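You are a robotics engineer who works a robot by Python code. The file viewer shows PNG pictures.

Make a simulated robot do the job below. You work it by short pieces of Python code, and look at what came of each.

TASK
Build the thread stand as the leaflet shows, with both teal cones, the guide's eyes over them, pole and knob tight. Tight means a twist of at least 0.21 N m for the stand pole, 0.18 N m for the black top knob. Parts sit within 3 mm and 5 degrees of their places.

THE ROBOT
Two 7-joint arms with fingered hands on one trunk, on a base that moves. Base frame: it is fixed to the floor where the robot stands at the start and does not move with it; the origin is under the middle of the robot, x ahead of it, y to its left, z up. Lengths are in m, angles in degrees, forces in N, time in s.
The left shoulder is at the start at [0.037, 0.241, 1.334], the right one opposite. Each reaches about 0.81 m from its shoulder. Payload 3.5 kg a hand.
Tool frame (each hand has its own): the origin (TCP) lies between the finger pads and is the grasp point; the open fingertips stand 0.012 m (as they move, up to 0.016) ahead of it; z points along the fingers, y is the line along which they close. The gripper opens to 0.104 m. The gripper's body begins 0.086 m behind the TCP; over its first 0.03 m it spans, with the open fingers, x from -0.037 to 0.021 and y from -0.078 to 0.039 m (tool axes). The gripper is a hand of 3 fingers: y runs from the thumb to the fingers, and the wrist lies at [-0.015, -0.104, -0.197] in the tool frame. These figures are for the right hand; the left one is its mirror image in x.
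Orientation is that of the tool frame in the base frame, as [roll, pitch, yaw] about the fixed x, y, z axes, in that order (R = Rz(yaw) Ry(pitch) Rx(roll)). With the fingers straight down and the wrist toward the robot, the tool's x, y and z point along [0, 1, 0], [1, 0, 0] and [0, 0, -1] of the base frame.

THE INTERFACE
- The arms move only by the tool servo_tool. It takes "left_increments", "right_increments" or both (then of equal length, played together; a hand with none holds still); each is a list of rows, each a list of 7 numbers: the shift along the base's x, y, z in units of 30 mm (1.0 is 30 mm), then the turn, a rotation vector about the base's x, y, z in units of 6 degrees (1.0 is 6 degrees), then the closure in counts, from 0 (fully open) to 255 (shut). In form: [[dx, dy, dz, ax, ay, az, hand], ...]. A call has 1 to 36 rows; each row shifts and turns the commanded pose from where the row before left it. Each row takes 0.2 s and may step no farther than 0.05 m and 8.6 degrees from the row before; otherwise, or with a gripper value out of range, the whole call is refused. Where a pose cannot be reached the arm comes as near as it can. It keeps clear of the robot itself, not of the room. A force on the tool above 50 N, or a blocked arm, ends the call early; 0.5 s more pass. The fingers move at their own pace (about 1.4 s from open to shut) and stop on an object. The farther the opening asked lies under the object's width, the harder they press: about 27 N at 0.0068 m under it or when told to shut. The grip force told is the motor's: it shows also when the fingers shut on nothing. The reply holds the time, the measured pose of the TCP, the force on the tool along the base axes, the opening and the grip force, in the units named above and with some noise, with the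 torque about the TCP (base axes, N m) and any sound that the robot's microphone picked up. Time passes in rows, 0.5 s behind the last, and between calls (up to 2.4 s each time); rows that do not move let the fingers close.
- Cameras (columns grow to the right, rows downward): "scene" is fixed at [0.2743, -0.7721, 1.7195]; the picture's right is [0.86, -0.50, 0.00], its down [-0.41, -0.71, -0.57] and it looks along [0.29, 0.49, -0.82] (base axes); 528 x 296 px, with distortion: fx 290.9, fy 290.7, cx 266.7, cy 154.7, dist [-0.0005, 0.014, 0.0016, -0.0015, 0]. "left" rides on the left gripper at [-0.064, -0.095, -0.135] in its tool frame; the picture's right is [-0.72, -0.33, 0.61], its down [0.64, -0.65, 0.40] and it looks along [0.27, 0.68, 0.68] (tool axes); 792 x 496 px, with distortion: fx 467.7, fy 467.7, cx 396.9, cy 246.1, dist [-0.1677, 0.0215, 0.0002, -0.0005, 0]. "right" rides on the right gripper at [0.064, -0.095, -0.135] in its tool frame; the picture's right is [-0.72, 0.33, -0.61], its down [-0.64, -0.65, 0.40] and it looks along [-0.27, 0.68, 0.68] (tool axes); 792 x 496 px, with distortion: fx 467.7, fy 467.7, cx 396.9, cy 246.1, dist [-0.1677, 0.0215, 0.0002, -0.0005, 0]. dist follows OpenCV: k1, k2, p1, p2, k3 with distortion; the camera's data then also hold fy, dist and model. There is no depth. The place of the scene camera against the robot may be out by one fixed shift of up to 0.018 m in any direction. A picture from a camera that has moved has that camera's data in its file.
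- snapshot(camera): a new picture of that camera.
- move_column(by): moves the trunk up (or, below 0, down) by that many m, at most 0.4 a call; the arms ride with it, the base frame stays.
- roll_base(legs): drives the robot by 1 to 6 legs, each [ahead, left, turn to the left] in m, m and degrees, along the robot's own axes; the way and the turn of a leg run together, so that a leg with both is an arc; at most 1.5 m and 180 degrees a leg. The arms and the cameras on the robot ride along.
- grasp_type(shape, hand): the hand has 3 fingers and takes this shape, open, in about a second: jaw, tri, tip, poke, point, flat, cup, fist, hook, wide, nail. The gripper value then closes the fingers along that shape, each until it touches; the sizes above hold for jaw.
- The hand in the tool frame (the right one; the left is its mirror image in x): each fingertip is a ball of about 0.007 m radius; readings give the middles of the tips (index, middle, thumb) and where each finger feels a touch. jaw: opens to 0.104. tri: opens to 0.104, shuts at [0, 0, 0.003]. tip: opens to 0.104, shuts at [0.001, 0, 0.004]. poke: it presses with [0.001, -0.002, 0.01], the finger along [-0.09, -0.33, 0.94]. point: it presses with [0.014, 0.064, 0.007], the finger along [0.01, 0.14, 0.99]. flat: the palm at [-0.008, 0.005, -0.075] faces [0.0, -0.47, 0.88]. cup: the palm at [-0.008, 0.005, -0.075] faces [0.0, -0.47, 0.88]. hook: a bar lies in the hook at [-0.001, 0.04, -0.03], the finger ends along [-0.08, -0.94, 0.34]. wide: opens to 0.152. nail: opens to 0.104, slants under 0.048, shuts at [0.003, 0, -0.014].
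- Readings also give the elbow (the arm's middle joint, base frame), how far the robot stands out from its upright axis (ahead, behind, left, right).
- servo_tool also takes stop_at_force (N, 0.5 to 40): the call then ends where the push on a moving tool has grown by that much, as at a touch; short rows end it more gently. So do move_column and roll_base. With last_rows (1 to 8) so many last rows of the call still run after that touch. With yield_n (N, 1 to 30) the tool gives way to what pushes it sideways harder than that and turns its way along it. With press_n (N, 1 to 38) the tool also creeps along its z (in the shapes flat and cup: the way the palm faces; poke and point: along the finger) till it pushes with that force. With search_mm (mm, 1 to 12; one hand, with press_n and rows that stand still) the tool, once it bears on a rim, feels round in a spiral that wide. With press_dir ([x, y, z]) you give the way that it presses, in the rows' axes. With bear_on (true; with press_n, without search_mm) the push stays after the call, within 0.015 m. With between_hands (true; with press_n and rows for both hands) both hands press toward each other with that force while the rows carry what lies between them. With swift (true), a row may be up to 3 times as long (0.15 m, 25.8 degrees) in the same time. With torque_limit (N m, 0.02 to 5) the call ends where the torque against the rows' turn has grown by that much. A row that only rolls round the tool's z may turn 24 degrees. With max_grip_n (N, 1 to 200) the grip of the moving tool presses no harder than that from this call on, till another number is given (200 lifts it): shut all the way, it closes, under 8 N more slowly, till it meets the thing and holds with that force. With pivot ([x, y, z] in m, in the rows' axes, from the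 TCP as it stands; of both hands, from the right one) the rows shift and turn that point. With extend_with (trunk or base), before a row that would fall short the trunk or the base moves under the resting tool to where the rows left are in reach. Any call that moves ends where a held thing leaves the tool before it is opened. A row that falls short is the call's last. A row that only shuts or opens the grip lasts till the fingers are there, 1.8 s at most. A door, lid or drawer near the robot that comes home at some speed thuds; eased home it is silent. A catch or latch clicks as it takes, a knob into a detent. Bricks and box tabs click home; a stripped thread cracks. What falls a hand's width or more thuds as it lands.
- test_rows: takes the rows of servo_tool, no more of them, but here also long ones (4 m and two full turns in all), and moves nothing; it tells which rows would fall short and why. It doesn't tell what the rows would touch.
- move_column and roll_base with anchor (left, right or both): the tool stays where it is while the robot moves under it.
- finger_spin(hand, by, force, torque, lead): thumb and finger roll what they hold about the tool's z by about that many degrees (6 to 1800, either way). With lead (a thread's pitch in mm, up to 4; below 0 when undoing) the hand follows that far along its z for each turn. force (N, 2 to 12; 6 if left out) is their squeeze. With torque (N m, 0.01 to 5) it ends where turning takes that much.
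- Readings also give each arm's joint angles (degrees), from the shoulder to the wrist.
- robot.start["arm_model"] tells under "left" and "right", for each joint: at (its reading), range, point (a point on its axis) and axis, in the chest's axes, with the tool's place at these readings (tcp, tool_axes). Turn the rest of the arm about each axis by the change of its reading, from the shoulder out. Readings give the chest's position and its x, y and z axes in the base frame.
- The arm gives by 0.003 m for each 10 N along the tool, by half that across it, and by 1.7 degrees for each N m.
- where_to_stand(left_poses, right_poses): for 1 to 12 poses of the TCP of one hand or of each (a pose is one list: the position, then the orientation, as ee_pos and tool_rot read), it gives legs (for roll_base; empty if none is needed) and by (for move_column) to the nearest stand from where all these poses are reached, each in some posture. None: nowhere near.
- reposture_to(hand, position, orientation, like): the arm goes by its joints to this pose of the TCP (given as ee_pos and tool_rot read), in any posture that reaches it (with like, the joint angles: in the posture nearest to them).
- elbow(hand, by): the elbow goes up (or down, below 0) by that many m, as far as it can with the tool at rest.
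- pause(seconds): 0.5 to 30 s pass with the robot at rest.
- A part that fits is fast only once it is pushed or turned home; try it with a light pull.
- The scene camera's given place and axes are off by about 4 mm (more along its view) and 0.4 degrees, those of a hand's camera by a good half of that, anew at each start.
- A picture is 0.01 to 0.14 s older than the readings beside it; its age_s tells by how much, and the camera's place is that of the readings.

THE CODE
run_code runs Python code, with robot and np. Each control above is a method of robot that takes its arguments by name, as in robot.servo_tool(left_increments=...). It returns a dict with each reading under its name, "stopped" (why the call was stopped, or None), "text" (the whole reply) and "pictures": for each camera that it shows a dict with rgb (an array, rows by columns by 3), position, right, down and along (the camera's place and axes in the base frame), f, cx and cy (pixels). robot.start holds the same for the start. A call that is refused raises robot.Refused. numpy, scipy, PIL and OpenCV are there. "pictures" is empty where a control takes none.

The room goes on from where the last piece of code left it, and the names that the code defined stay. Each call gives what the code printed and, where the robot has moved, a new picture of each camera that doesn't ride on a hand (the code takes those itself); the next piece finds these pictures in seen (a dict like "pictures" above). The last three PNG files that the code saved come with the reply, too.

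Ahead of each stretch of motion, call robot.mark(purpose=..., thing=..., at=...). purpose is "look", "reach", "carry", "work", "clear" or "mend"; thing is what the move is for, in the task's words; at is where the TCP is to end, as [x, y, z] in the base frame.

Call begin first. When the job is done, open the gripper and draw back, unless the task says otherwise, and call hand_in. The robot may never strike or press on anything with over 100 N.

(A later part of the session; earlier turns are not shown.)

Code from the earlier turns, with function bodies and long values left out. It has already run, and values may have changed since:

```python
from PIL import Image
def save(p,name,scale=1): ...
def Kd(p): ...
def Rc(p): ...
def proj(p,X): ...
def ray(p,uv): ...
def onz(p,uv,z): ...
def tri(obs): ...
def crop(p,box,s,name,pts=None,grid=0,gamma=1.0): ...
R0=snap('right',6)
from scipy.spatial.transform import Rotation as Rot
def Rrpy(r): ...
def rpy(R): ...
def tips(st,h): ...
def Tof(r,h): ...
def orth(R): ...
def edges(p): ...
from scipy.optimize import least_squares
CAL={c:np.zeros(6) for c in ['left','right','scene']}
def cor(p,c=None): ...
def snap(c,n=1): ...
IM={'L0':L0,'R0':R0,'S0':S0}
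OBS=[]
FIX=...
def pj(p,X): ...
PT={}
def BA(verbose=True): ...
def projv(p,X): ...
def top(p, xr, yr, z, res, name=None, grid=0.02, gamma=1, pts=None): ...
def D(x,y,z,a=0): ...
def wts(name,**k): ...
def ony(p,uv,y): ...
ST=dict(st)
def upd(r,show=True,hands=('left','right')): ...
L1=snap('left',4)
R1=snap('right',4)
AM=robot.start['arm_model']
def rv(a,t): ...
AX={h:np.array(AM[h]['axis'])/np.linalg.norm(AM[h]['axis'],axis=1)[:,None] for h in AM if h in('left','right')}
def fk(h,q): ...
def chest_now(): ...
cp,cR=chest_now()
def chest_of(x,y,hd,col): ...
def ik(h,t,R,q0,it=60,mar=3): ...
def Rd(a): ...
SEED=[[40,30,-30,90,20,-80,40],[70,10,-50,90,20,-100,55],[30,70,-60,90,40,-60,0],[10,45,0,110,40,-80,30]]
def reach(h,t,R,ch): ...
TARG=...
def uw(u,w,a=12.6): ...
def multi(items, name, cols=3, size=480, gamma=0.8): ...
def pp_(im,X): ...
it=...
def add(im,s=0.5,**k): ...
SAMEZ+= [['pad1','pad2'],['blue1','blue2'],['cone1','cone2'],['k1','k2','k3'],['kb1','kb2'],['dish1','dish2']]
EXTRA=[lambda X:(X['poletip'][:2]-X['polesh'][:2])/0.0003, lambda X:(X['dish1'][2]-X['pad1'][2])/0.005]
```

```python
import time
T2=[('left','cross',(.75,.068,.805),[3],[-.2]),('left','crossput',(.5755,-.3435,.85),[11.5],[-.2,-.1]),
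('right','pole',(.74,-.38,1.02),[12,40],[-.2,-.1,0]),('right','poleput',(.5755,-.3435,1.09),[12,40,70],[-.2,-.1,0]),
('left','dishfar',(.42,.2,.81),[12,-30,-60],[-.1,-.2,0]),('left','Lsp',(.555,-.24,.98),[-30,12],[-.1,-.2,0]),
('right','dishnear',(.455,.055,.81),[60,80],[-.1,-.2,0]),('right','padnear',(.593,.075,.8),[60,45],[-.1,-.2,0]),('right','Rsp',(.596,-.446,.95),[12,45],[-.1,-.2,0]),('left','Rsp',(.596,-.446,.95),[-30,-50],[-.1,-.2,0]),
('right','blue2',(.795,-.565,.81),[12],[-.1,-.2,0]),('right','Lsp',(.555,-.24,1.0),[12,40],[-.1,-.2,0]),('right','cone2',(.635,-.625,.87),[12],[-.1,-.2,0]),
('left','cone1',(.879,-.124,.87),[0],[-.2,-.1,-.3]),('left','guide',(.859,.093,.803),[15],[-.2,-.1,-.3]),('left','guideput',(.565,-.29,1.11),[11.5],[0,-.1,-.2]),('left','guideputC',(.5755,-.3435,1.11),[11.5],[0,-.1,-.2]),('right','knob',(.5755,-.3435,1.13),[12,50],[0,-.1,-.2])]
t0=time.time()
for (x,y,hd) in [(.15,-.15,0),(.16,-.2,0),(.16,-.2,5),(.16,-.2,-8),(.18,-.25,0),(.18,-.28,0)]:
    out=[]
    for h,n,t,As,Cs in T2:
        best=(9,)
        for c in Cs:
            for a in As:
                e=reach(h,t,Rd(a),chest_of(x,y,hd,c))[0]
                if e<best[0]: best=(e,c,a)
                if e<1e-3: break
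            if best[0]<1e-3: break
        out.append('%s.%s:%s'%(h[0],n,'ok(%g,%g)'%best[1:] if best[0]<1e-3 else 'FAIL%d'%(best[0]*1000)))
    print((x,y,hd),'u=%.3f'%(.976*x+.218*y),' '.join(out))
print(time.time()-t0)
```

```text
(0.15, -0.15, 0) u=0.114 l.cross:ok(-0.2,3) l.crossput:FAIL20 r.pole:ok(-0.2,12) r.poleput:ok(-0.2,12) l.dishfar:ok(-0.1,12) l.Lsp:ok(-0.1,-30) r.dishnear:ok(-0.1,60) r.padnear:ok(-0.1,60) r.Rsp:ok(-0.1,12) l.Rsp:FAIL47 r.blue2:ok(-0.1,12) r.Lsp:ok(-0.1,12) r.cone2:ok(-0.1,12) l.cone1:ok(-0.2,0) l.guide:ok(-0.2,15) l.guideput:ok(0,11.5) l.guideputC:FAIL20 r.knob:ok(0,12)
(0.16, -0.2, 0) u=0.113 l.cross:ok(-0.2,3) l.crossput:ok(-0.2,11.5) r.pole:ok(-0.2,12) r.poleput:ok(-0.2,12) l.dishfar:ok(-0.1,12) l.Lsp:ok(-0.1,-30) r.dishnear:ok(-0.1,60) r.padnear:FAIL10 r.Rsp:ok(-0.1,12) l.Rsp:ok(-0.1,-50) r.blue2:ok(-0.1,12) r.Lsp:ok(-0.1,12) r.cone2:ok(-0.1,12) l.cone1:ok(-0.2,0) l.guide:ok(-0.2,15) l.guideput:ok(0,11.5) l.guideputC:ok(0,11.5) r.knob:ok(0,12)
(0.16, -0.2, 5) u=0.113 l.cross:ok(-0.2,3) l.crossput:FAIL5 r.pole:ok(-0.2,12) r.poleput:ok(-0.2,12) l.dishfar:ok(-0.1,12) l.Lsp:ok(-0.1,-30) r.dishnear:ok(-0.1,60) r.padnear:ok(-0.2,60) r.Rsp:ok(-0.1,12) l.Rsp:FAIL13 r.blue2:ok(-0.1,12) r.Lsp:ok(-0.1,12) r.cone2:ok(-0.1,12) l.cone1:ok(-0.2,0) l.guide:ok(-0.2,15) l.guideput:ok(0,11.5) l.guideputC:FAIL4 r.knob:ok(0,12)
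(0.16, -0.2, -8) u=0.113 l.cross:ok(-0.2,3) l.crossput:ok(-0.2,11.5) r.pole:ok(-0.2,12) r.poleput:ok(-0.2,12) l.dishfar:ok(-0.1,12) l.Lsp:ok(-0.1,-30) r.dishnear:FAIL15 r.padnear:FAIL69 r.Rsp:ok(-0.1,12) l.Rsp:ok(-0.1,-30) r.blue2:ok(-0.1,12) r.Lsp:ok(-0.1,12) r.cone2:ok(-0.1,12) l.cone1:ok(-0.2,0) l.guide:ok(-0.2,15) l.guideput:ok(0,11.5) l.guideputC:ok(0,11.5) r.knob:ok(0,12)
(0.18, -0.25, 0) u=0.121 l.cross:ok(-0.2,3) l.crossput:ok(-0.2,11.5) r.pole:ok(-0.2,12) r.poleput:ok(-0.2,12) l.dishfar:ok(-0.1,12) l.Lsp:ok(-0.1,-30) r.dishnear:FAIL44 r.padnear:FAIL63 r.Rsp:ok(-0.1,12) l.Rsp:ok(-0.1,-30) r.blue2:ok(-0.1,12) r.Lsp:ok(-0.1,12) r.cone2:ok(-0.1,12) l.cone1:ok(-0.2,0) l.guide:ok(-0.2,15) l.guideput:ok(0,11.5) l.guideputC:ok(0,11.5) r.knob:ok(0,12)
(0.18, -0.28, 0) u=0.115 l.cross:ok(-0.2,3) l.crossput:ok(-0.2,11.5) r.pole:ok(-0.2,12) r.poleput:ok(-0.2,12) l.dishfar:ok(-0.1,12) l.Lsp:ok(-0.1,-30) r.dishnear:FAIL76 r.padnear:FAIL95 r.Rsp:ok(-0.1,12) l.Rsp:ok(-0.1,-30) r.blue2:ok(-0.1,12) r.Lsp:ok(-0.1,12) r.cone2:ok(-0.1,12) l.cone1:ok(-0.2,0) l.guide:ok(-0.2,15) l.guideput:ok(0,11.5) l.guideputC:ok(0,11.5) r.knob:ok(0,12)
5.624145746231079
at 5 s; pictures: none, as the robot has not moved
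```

```python
from scipy.spatial.transform import Slerp
from scipy.ndimage import gaussian_filter1d
GR={'left':0,'right':0}
def cur(h): return Tof(ST,h)
def dense(h,wps,blend=0.03,start=None):
    t0,R0_=cur(h) if start is None else start
    Ps=[t0];Rs=[R0_]
    for w in wps:
        Ps.append(np.array(w[0],float) if w[0] is not None else Ps[-1]); Rs.append(w[1] if len(w)>1 and w[1] is not None else Rs[-1])
    L=[0]
    for i in range(len(Ps)-1):
        L.append(L[-1]+max(np.linalg.norm(Ps[i+1]-Ps[i]),0.33*Rot.from_matrix(Rs[i+1]@Rs[i].T).magnitude(),1e-5))
    s=np.linspace(0,L[-1],400); Ps=np.array(Ps)
    P_=np.stack([np.interp(s,L,Ps[:,k]) for k in range(3)],1)
    q=Slerp(L,Rot.from_matrix(Rs))(np.clip(s,0,L[-1])).as_quat()
    for i in range(1,len(q)):
        if q[i]@q[i-1]<0:q[i]*=-1
    if len(Ps)>2 and blend>0:
        sg=min(blend/2/(L[-1]/399),90)
        Z=np.c_[P_,q]; Z2=np.r_[2*Z[0]-Z[:0:-1],Z,2*Z[-1]-Z[-2::-1]]
        Z=gaussian_filter1d(Z2,sg,axis=0)[399:799]; P_=Z[:,:3]; q=Z[:,3:]
    return P_,Rot.from_quat(q),L[-1]
def ease(n):
    if n<4: return np.linspace(0,1,n+1)
    v=np.minimum(1,np.minimum((np.arange(n)+1)/2.5,(n-np.arange(n))/3.0)); return np.r_[0,np.cumsum(v)]/v.sum()
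def mkrows(plan,step=0.04,grip=None,blend=0.03,n=None,hold=0,start={}):
    dn={h:dense(h,w,blend,start.get(h)) for h,w in plan.items()}
    Lm=max(d[2] for d in dn.values())
    if n is None:
        n=1
        while np.diff(ease(n)).max()*Lm>step: n+=1
    e=ease(n); out={}
    for h,(P_,Q,L) in dn.items():
        x=np.linspace(0,1,400); p=np.stack([np.interp(e,x,P_[:,k]) for k in range(3)],1); Rq=Slerp(x,Q)(np.clip(e,0,1))
        g=GR[h] if not grip or h not in grip else grip[h]
        rows=[]
        for i in range(n):
            rows.append([*map(float,(p[i+1]-p[i])/0.03),*map(float,np.degrees((Rq[i+1]*Rq[i].inv()).as_rotvec())/6),float(g)])
        rows+=[[0,0,0,0,0,0,float(g)]]*hold
        out[h+'_increments']=rows
    return out
def test(plan,**k):
    r=robot.test_rows(**mkrows(plan,**k)); print(r['text']); return r
def go(plan,step=0.04,grip=None,blend=0.03,n=None,hold=0,show=True,**kw):
    rows=mkrows(plan,step,grip,blend,n,hold)
    r=robot.servo_tool(**rows,**kw)
    if grip: GR.update(grip)
    return upd(r,show,tuple(plan))
def gcount(gap,full=0.104): return float(np.clip(255*(1-gap/full),0,255))
plan={'left':[((.54,.24,1.0),Rd(3))],'right':[((.38,-.36,.99),Rd(35))]}
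test(plan)
for h,w in plan.items(): print(reach(h,w[0][0],w[0][1],chest_now()))
```

```text
every row is in reach
left fingertips at the last pose, as now bent (base frame): [[0.598, 0.238, 0.996], [0.598, 0.255, 0.995], [0.481, 0.237, 0.996]]
right fingertips at the last pose, as now bent (base frame): [[0.423, -0.323, 0.986], [0.434, -0.336, 0.985], [0.331, -0.395, 0.987]]
(np.float64(4.694323690944872e-05), array([  64.0283,   35.1059,  -26.6247,  116.7538,   39.931 , -111.9427,   40.691 ]))
(np.float64(4.246895426087987e-05), array([  2.3075,  66.1655,  37.0713, 131.0717,  90.9645, -88.8125,  -3.2945]))
at 5 s; pictures: scene
```

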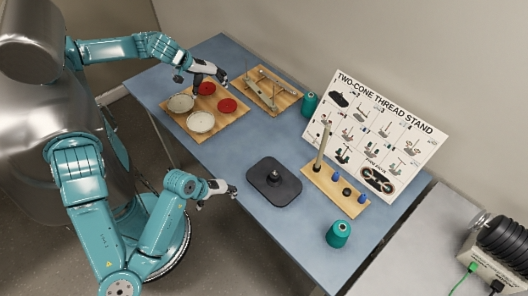

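```python
robot.mark(purpose='reach',thing='crossarm',at=[0.753,0.069,0.797])
go(plan,grip={'left':gcount(0.062)})
L2=snap('left',3);R2=snap('right',3)
r=upd(robot.roll_base(legs=[[0.163,-0.208,0]]))
print(r['robot x, y, heading'],r['chest position'])
L3=snap('left',3);R3=snap('right',3)
crop(L2,(0,0,792,496),1.7,'a.png',grid=50);crop(L3,(0,0,792,496),2,'b.png',grid=50);crop(R3,(0,0,792,496),1.7,'c.png',grid=50,gamma=.8)
```

```text
t 6.7 stopped None
  left [0.54, 0.2405, 0.9987] [179.8, 0.1, 92.8] F [0.5, -0.7, 0.7]  T [0.0, 0.0, -0.01] gap 0.0628 0.0 q [92.6, 54.8, -67.2, 117.1, 60.0, -88.6, 60.1] el [0.2828, 0.4727, 1.114]
  right [0.3802, -0.3618, 0.9899] [-179.9, 0.0, 125.0] F [0.4, 0.2, 0.7]  T [0.01, 0.0, 0.01] gap 0.1034 0.0 q [3.0, 65.6, 37.1, 130.8, 90.9, -89.8, -3.7] el [0.0956, -0.5225, 1.0202]
t 8.8 stopped None
  left [0.7014, 0.0354, 0.9981] [179.8, 0.0, 93.3] F [-0.4, -0.8, 0.6]  T [-0.01, 0.0, 0.02] gap 0.0629 0.0 q [92.7, 54.8, -67.2, 117.1, 59.9, -88.7, 60.2] el [0.4409, 0.2642, 1.1172]
  right [0.5448, -0.5679, 0.9877] [-179.9, 0.0, 125.3] F [0.0, 0.2, 0.3]  T [0.04, -0.01, -0.02] gap 0.1034 0.1 q [3.0, 65.6, 37.1, 130.8, 90.8, -89.7, -3.6] el [0.2638, -0.7318, 1.0182]
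[0.1611, -0.2106, 0.6] [0.2298, -0.2085, 1.1369]
at 9 s; pictures: scene, a.png, b.png, c.png
```

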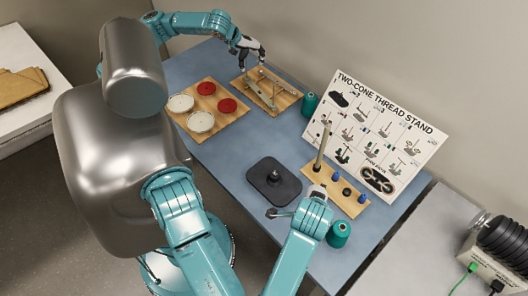

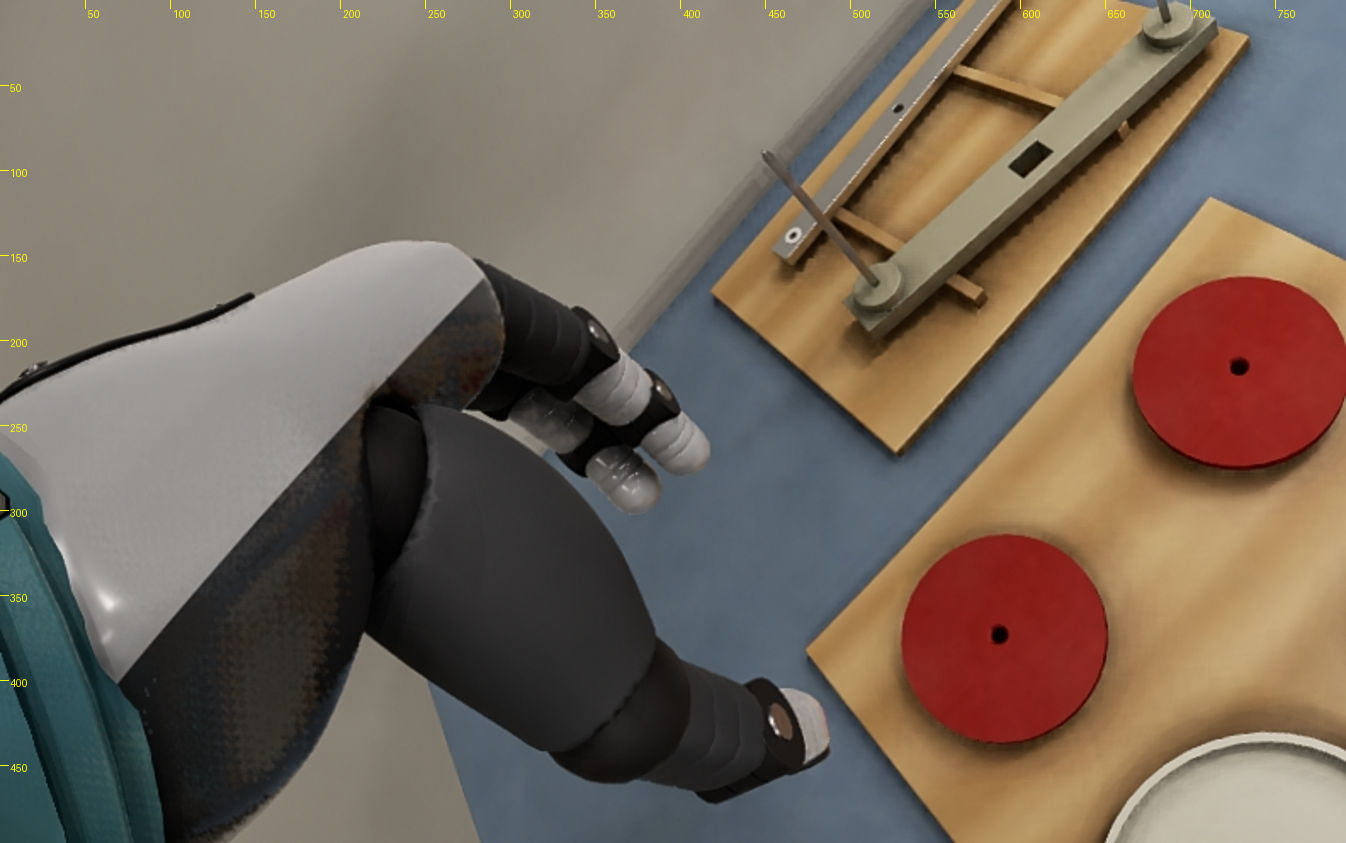

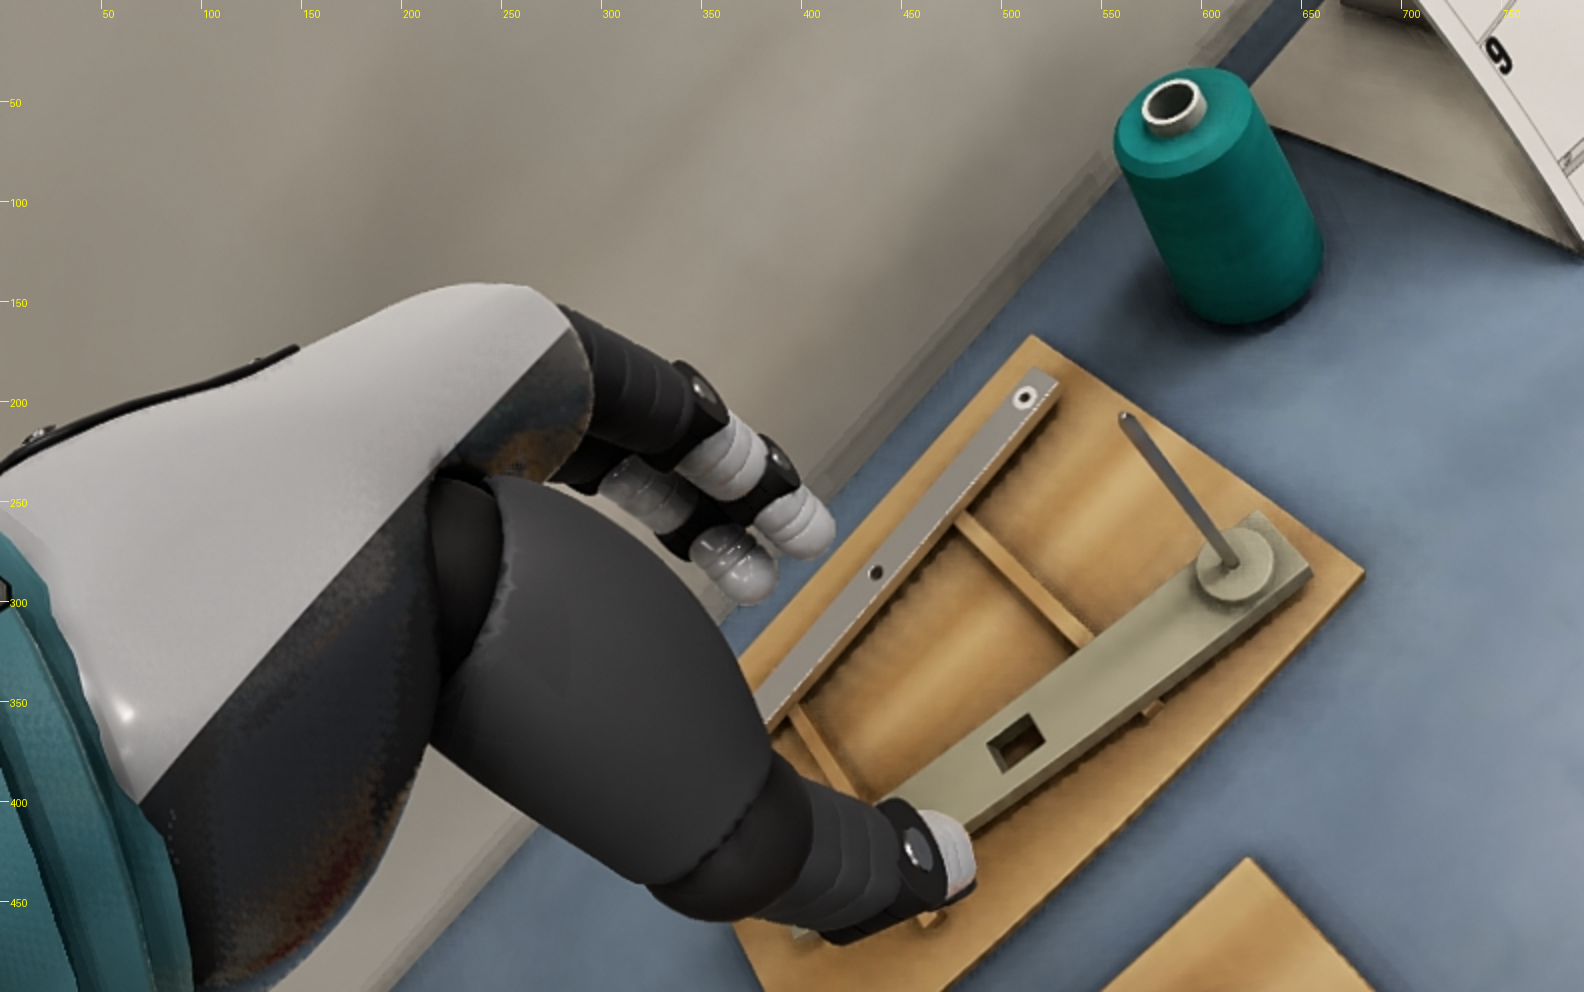

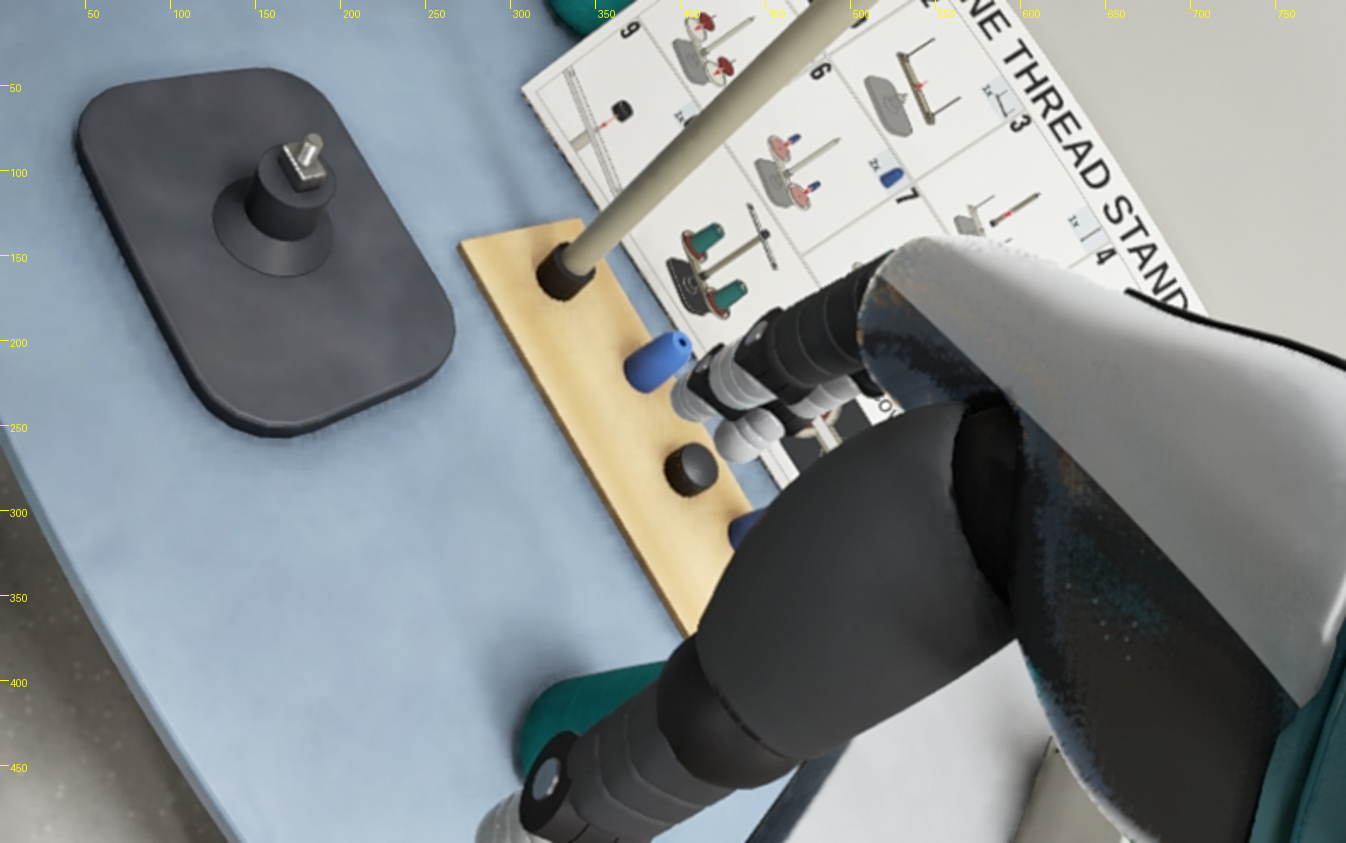

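```python
IM.update(L2=L2,L3=L3,R2=R2,R3=R3)
def chk(im,names,name,hf=15,cols=4,size=380,gamma=.8):
    it=[]
    for n in names:
        uv=pp_(im,PT[n]); print(im,n,np.round(uv,1)); it.append((IM[im],uv,hf,uv))
    multi(it,name,cols,size,gamma)
chk('L2',['A','B','eye2','ghole','slot','pad1','pad2'],'a.png')
chk('L3',['A','B','eye1','ghole','slot','sptop','cone1','LL'],'b.png',hf=19)
chk('R3',['stud','k2','C1','C2','LL','blue1','knob'],'c.png',hf=19)
```

```text
L2 A [735.6  23.4]
L2 B [712.1 117.5]
L2 eye2 [466.3 141.5]
L2 ghole [527.8  66.6]
L2 slot [605.3  96.7]
L2 pad1 [727.9 218.2]
L2 pad2 [587.4 373.5]
L3 A [683.8 288.6]
L3 B [625.1 430.3]
L3 eye1 [512.8 201.1]
L3 ghole [438.5 288.5]
L3 slot [508.2 373.5]
L3 sptop [562.3 212.2]
L3 cone1 [587.3  54.4]
L3 LL [795.9 129.8]
R3 stud [181.2  80.1]
R3 k2 [173.7 103.2]
R3 C1 [337.9 127.5]
R3 C2 [267.  141.6]
R3 LL [303.9  49.9]
R3 blue1 [398.5 199.3]
R3 knob [408.8 271.8]
at 9 s; pictures: a.png, b.png, c.png
```

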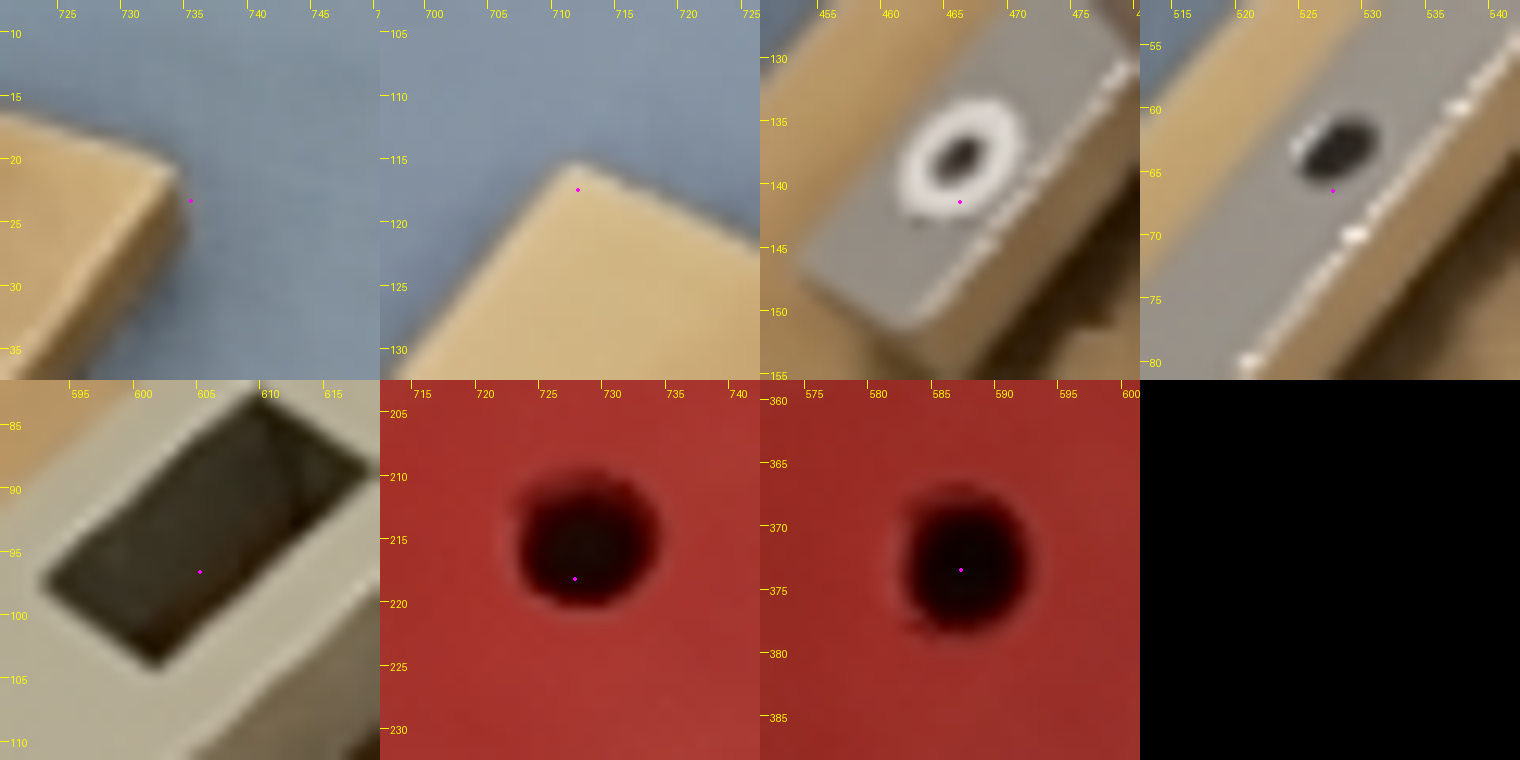

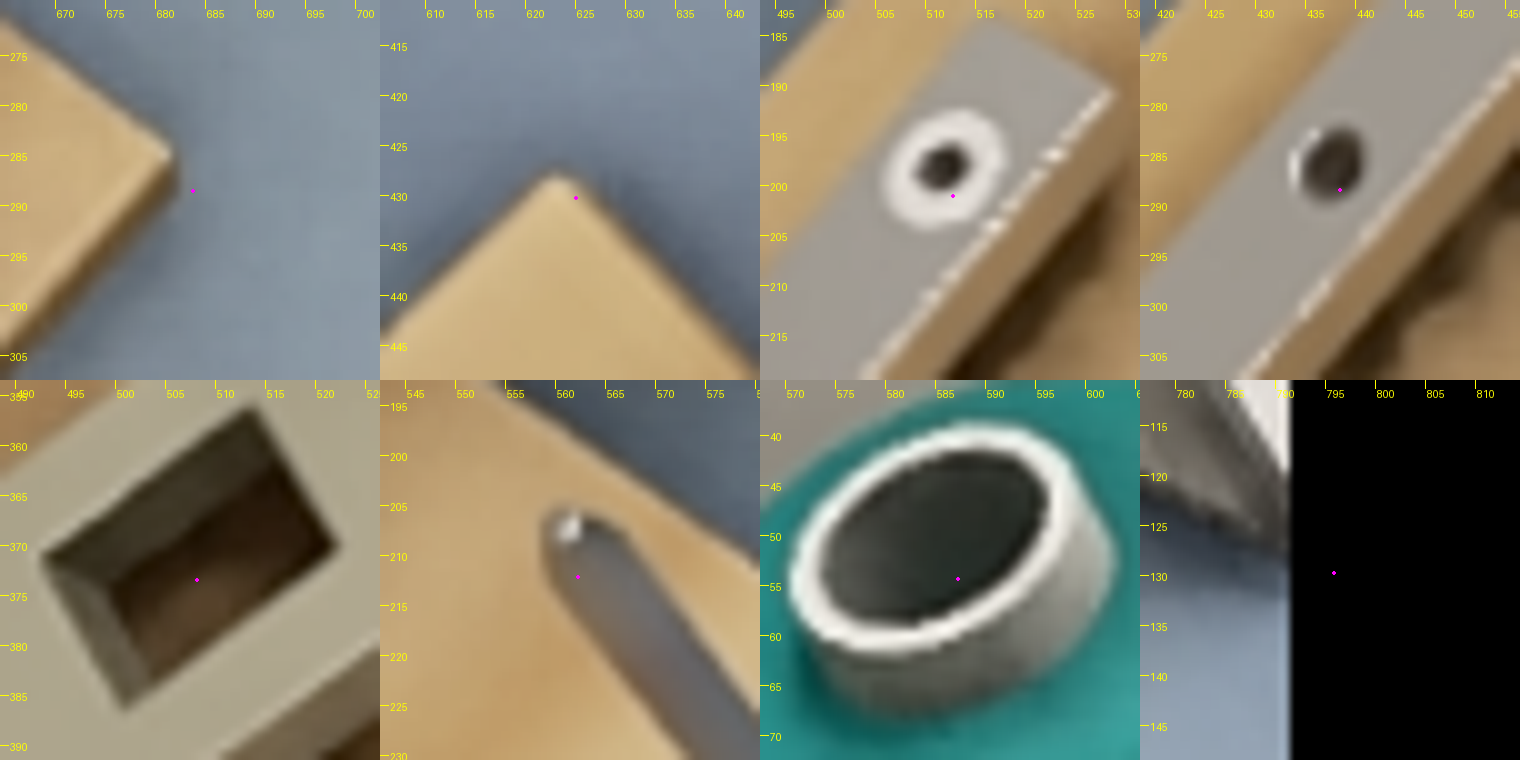

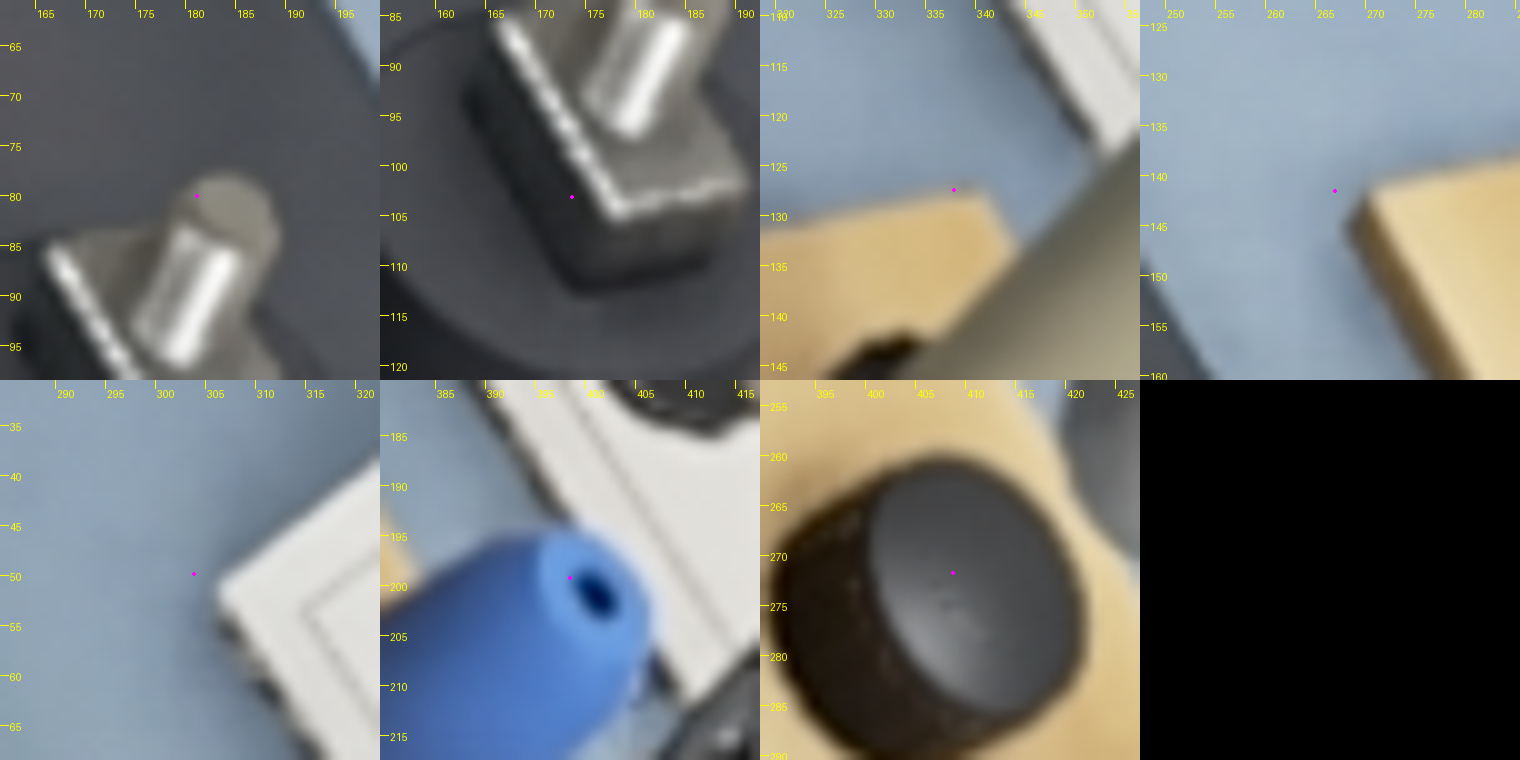

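```python
add('L2',A=(734.8,20.7),B=(711.5,114.7),eye2=(466.3,138),ghole=(528,63.4),slot=(605.8,93.4),pad1=(728.8,214.8),pad2=(587.5,372.7))
add('L3',A=(682,285),B=(623.2,427.2),eye1=(511.9,198.3),ghole=(437.3,286),slot=(506.6,370.8),cone1=(584.9,50.2))
add('L3',1.0,sptop=(561.2,206.5))
add('R3',stud=(184.3,82.5),k1=(166.5,85.2),k2=(178,105.3),kb2=(174.3,113.3),C1=(340.5,127.3),C2=(270,141.2),LL=(305.8,51),blue1=(401.2,201),knob=(410.8,272.6))
OBS[:]=[o for o in OBS if not(o[0]=='blue2' and o[1]=='S0')]; add('S0',1.5,blue2=(364.1,194.6))
for k in ['L0','L1','L2','R0','R1','R2']: IM[k]['stand']=0
STAND=1
for k in ['L3','R3']: IM[k]['stand']=1
_snap2=snap
def snap(c,n=3):
    p=_snap2(c,n); p['stand']=STAND; p['tcp']={h:cur(h) for h in('left','right')}; return p
SD={0:np.zeros(3),1:np.zeros(3)}
def cor(p,c=None,e=None,sd=None):
    c=CAL[p['cam']] if c is None else c
    e=p.get('e') if e is None else e
    if 'R' not in p: p['R']=Rc(p)
    R=p['R']; pos=p['position']+R.T@c[:3]; R2=Rot.from_rotvec(c[3:]).as_matrix()@R
    if e is not None:
        pos=pos+e[:3]; R2=R2@Rot.from_rotvec(e[3:]).as_matrix().T
    if p['cam']!='scene':
        sd=SD.get(p.get('stand',STAND),np.zeros(3)) if sd is None else sd
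        Rz=rv([0,0,1],sd[2]); c0=np.array([0.1,-0.1,0]); pos=Rz@(pos-c0)+c0+[sd[0],sd[1],0]; R2=R2@Rz.T
    q={k:p[k] for k in('f','fy','cx','cy','dist','rgb','cam')}; q['position']=pos; q['right'],q['down'],q['along']=R2; q['R']=R2
    return q
def pj(p,X):
    Y=p['R']@(X-p['position']); x,y=Y[:2]/Y[2]; k1,k2,p1,p2,k3=p['dist']; r2=x*x+y*y
    f=1+k1*r2+k2*r2*r2
    return np.array([p['f']*(x*f+2*p1*x*y+p2*(r2+2*x*x))+p['cx'],p['fy']*(y*f+p1*(r2+2*y*y)+2*p2*x*y)+p['cy']])
def BA(show=None,se=(0.0004,0.001)):
    names=sorted({o[0] for o in OBS})
    for n in names:
        if n not in PT:
            ob=[(cor(IM[o[1]]),o[2]) for o in OBS if o[0]==n]
            PT[n]=tri(ob)[0] if len(ob)>1 else onz(ob[0][0],ob[0][1],0.8)
    cs=['left','right','scene']; used=sorted({o[1] for o in OBS}|{f[1] for f in FIX}); ims=[k for k in used if IM[k]['cam']!='scene']; sts=[s for s in SD if s!=STAND]
    SD[STAND]=np.zeros(3)
    x0=np.concatenate([CAL[c] for c in cs]+[IM[k].get('e',np.zeros(6)) for k in ims]+[SD[s] for s in sts]+[PT[n] for n in names])
    o1=18;o2=o1+6*len(ims);o3=o2+3*len(sts)
    def unp(x):
        return {c:x[6*i:6*i+6] for i,c in enumerate(cs)},{k:x[o1+6*i:o1+6*i+6] for i,k in enumerate(ims)},{s:x[o2+3*i:o2+3*i+3] for i,s in enumerate(sts)},{n:x[o3+3*i:o3+3*i+3] for i,n in enumerate(names)}
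    def res(x):
        C,E,S_,X=unp(x)
        Q={k:cor(IM[k],C[IM[k]['cam']],E.get(k),S_.get(IM[k].get('stand'),np.zeros(3))) for k in used}
        Q0={k:cor(IM[k],C[IM[k]['cam']],np.zeros(6),np.zeros(3)) for k in {f[1] for f in FIX}}
        r=[(pj(Q[i],X[n])-uv)/s for n,i,uv,s in OBS]+[(pj(Q0[i],Y)-uv)/(s if IM[i]['cam']!='scene' else 2*s) for Y,i,uv,s in FIX]
        for g in SAMEZ: z=np.array([X[n][2] for n in g]); r.append((z-z.mean())/0.0005)
        for f in EXTRA: r.append(np.atleast_1d(f(X)))
        for c in cs: r.append(C[c]/(np.r_[[.011]*3,[.006]*3] if c=='scene' else np.r_[[.002]*3,[.004]*3]))
        for k in ims: r.append(E[k]/np.r_[[se[0]]*3,[se[1]]*3])
        for s in sts: r.append(S_[s]/[.003,.003,.003])
        return np.concatenate(r)
    s=least_squares(res,x0,x_scale=0.001,loss='soft_l1',f_scale=2,max_nfev=12)
    C,E,S_,X=unp(s.x); CAL.update(C); SD.update(S_); PT.update(X)
    for k in ims: IM[k]['e']=E[k]
    sd=np.sqrt(np.diag(np.linalg.pinv(s.jac.T@s.jac)))
    for c in cs: print(c,CAL[c][:3]*1000,np.degrees(CAL[c][3:]))
    print('stands',{k:(np.round(v[:2]*1000,1),round(np.degrees(v[2]),2)) for k,v in S_.items()})
    print({k:(np.round(E[k][:3]*1000,1).tolist(),np.round(np.degrees(E[k][3:]),2).tolist()) for k in ims[-12:]})
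    for i,n in enumerate(names):
        if show is None or n in show: print(n,PT[n],'sd',np.round(sd[o3+3*i:o3+3*i+3]*1000,1),[(o[1],np.round(pj(cor(IM[o[1]]),PT[n])-o[2],1).tolist()) for o in OBS if o[0]==n])
    print('cost',s.cost,len(s.fun)-len(s.x))
BA()
top(L3,(0.70,0.90),(-0.08,0.2),PT['slot'][2],0.0002,'a.png',pts=[PT['slot'],PT['sptop']])
top(L2,(0.70,0.90),(-0.07,0.22),PT['slot'][2],0.0002,'b.png',pts=[PT['slot'],PT['sptop']])
```

```text
left [-0.2875 -2.1856 -2.7296] [ 0.0146 -0.0293 -0.165 ]
right [ 1.0218 -0.5007  3.1763] [ 0.2475 -0.2371 -0.0169]
scene [ 8.7107  1.8315 -5.9979] [ 0.2405 -0.6263 -0.2187]
stands {0: (array([1.6, 0.1]), np.float64(-0.02))}
{'L0': ([-0.1, -0.0, -0.1], [-0.01, 0.03, -0.01]), 'L1': ([0.0, 0.0, 0.5], [-0.0, -0.07, 0.02]), 'L2': ([-0.0, 0.1, -0.2], [0.03, 0.03, 0.0]), 'L3': ([-0.1, 0.0, -0.2], [-0.0, 0.02, 0.0]), 'R0': ([0.1, -0.4, 0.0], [-0.06, -0.01, -0.06]), 'R1': ([0.1, 0.3, 0.0], [0.04, 0.0, 0.02]), 'R3': ([-0.1, 0.0, -0.1], [-0.01, 0.01, 0.01])}
A [ 0.7415 -0.0734  0.7843] sd [1.3 0.9 1.5] [('L0', [-0.1, 0.1]), ('R0', [0.5, -0.2]), ('S0', [0.0, 0.1]), ('L1', [-0.0, 0.1]), ('L2', [0.1, 0.1]), ('L3', [0.0, -0.0])]
B [0.6797 0.0176 0.7844] sd [1.3 1.  1.5] [('L0', [-0.2, -0.1]), ('R0', [0.3, 0.2]), ('S0', [-0.1, 0.1]), ('L1', [-0.2, 0.1]), ('L2', [0.1, 0.1]), ('L3', [0.0, -0.1])]
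C1 [ 0.7844 -0.3349  0.7843] sd [1.5 0.9 1.5] [('L0', [-0.2, -0.4]), ('R0', [-0.2, 0.2]), ('R1', [0.1, -0.4]), ('R3', [-0.3, 0.3])]
C2 [ 0.6863 -0.3514  0.7842] sd [1.3 0.9 1.5] [('L0', [-0.5, 1.2]), ('R0', [0.6, -0.4]), ('S0', [-0.4, 0.1]), ('L1', [0.1, -0.4]), ('R3', [-0.1, 0.2])]
LL [ 0.7854 -0.2223  0.7829] sd [1.5 0.9 1.7] [('L0', [0.6, 0.2]), ('R0', [-0.5, 0.1]), ('S0', [0.2, 0.4]), ('L1', [-0.1, 0.0]), ('R3', [0.4, -0.2])]
UL [ 0.9318 -0.1894  1.0436] sd [2.9 1.2 2.1] [('L0', [-0.1, -0.1]), ('S0', [-0.1, 0.3])]
UR [ 1.0274 -0.5986  1.0433] sd [3.4 1.7 2.3] [('R0', [-0.0, -0.1]), ('S0', [-0.0, 0.1])]
blue1 [ 0.7773 -0.4509  0.8278] sd [1.5 0.9 1.5] [('L0', [0.2, -0.1]), ('S0', [0.2, 0.4]), ('R1', [0.3, -0.2]), ('R3', [-0.1, -0.2])]
blue2 [ 0.8181 -0.5657  0.8286] sd [4.3 2.6 1.7] [('R1', [-0.5, 0.3]), ('S0', [3.1, -2.6])]
cone1 [ 0.8854 -0.1254  0.8891] sd [2.  1.  1.8] [('L0', [-0.3, -0.0]), ('S0', [0.2, 0.1]), ('L1', [-0.1, -0.2]), ('L3', [0.1, 0.2])]
cone2 [ 0.6389 -0.628   0.8891] sd [2.4 2.  2. ] [('S0', [-0.0, -0.0])]
dish1 [0.4596 0.0473 0.7981] sd [2.7 5.5 5.3] [('S0', [-0.0, 0.0])]
dish2 [0.4262 0.1947 0.7981] sd [2.9 6.5 5.3] [('S0', [-0.0, 0.0])]
eye1 [ 0.8907 -0.0094  0.8039] sd [1.9 1.  1.9] [('L0', [0.4, 0.2]), ('S0', [-0.0, -0.2]), ('L1', [-0.1, -0.1]), ('L3', [-0.1, -0.0])]
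eye2 [0.8357 0.1943 0.804 ] sd [2.  1.3 1.9] [('L0', [0.1, -0.1]), ('S0', [0.2, -0.2]), ('L2', [0.1, 0.1])]
ghole [0.8631 0.0927 0.804 ] sd [1.8 1.1 1.8] [('L0', [0.0, 0.1]), ('S0', [-0.0, 0.0]), ('L2', [0.1, 0.0]), ('L3', [-0.0, -0.0])]
k1 [ 0.5704 -0.337   0.8436] sd [1.2 0.7 1.2] [('R1', [0.2, -0.2]), ('R0', [-0.2, -0.1]), ('R3', [-0.2, 0.4])]
k2 [ 0.575  -0.3552  0.8436] sd [1.1 0.7 1.2] [('R1', [0.0, 0.3]), ('R0', [-0.1, -0.3]), ('R3', [0.0, -0.1])]
k3 [ 0.5823 -0.3344  0.8435] sd [1.5 0.8 1.3] [('R1', [-0.2, -0.4]), ('R0', [0.3, 0.6])]
kb1 [ 0.5712 -0.3375  0.8336] sd [1.7 0.8 1.4] [('R1', [0.1, 0.1]), ('R0', [-0.5, -0.6])]
kb2 [ 0.576  -0.3555  0.8336] sd [1.3 0.8 1.3] [('R1', [-0.0, -0.3]), ('R0', [0.7, -0.2]), ('R3', [1.4, 0.3])]
knob [ 0.7749 -0.5187  0.8025] sd [1.6 1.  1.6] [('R1', [-0.2, 0.3]), ('S0', [0.0, -0.5]), ('L0', [0.4, -0.7]), ('R3', [0.1, -0.2])]
pad1 [0.5951 0.0749 0.7988] sd [1.4 1.1 1.7] [('L0', [0.2, -0.1]), ('S0', [0.3, -0.3]), ('L1', [0.1, 0.1]), ('L2', [-0.1, 0.0])]
pad2 [0.5618 0.2224 0.7986] sd [1.5 1.3 1.8] [('S0', [-0.2, 0.0]), ('L1', [-0.3, 1.0]), ('L2', [0.0, -0.2])]
polesh [ 0.7401 -0.3818  1.0361] sd [2.4 1.  1.5] [('R0', [-0.2, -0.2]), ('S0', [-0.0, -0.1])]
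poletip [ 0.7402 -0.3817  1.054 ] sd [2.4 1.  1.5] [('R0', [0.2, 0.2])]
slot [0.7544 0.0684 0.8068] sd [1.5 1.  1.7] [('L0', [-0.1, 0.2]), ('S0', [-0.1, 0.1]), ('L1', [-0.1, -0.2]), ('L2', [-0.2, -0.0]), ('L3', [0.2, 0.0])]
sptop [ 0.7607 -0.0374  0.9261] sd [1.9 0.9 2.1] [('L0', [0.4, -0.2]), ('S0', [0.1, 0.0]), ('L1', [-0.2, -0.4]), ('L3', [-0.4, 0.5])]
stud [ 0.5782 -0.345   0.858 ] sd [1.1 0.7 1.2] [('R0', [0.1, 0.8]), ('S0', [0.0, -0.4]), ('R1', [-0.2, 0.2]), ('R3', [0.3, -0.5])]
cost 39.53322423165743 140
at 9 s; pictures: a.png, b.png
```

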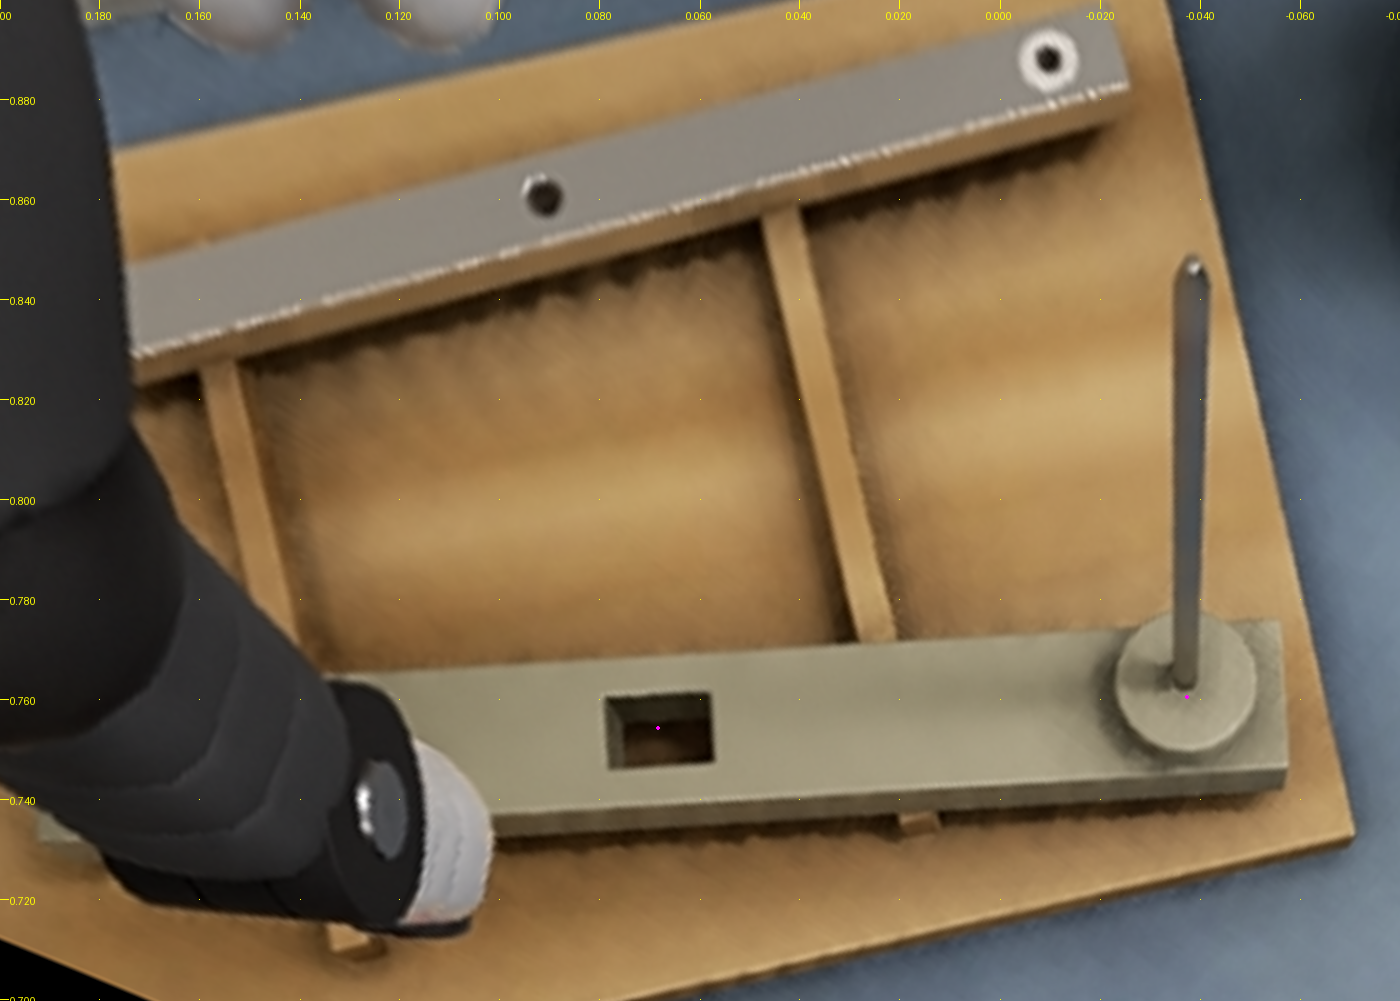

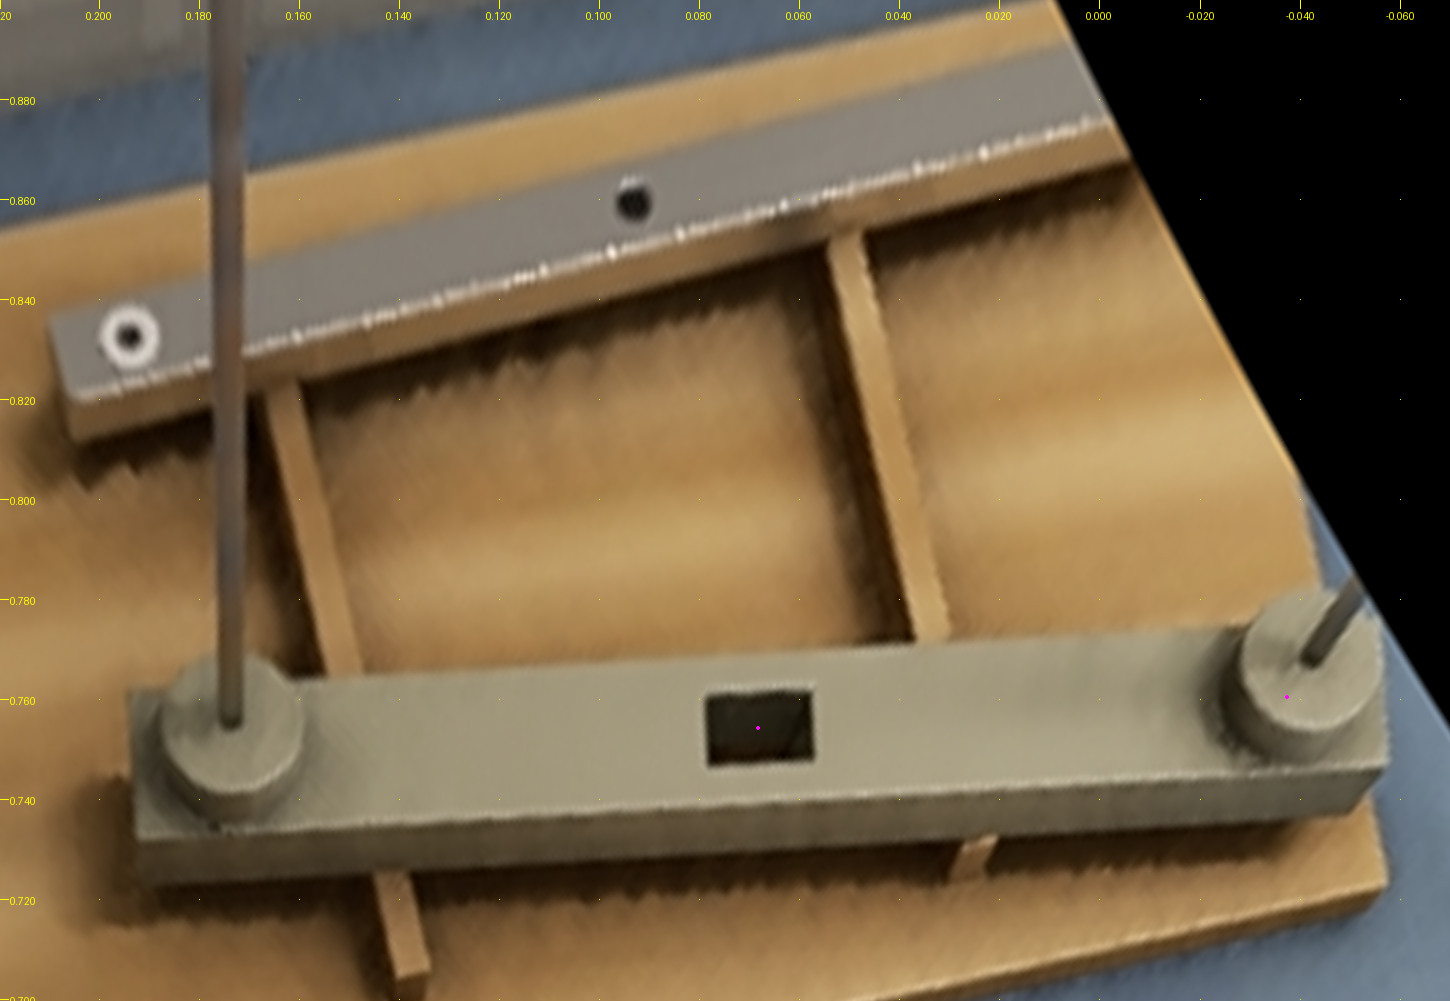

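```python
top(R3,(0.48,0.68),(-0.46,-0.23),0.7935,0.0002,'a.png',gamma=0.7,pts=[PT['stud']])
G=np.array([0.7544,0.0680,0.8048])
test({'left':[((G[0],G[1],0.88),Rd(3.3)),(G,),((G[0],G[1],0.87),),((0.5782,-0.345,0.885),Rd(11.5)),((0.5782,-0.345,0.84),)]},step=0.049,n=36)
robot.mark(purpose='reach',thing='crossarm',at=G.tolist())
go({'left':[((G[0],G[1],0.90),Rd(3.3)),(G+[0,0,0.02],)]},step=0.035,blend=0.05)
L4=snap('left'); IM['L4']=L4
crop(L4,(250,150,700,496),3,'b.png',pts=pp_('L4',[PT['slot']]),grid=20)
```

```text
every row is in reach
left fingertips at the last pose, as now bent (base frame): [[0.615, -0.342, 0.836], [0.612, -0.325, 0.836], [0.539, -0.352, 0.837]]
t 10.9 stopped None
  left [0.7539, 0.0679, 0.8251] [180.0, 0.0, 93.3] F [0.0, 0.2, 0.4]  T [0.01, -0.02, 0.0] gap 0.0629 0.1 q [74.5, 52.3, -75.1, 100.0, 42.9, -63.6, 57.1] el [0.4365, 0.2554, 1.0445]
at 11 s; pictures: scene, a.png, b.png
```

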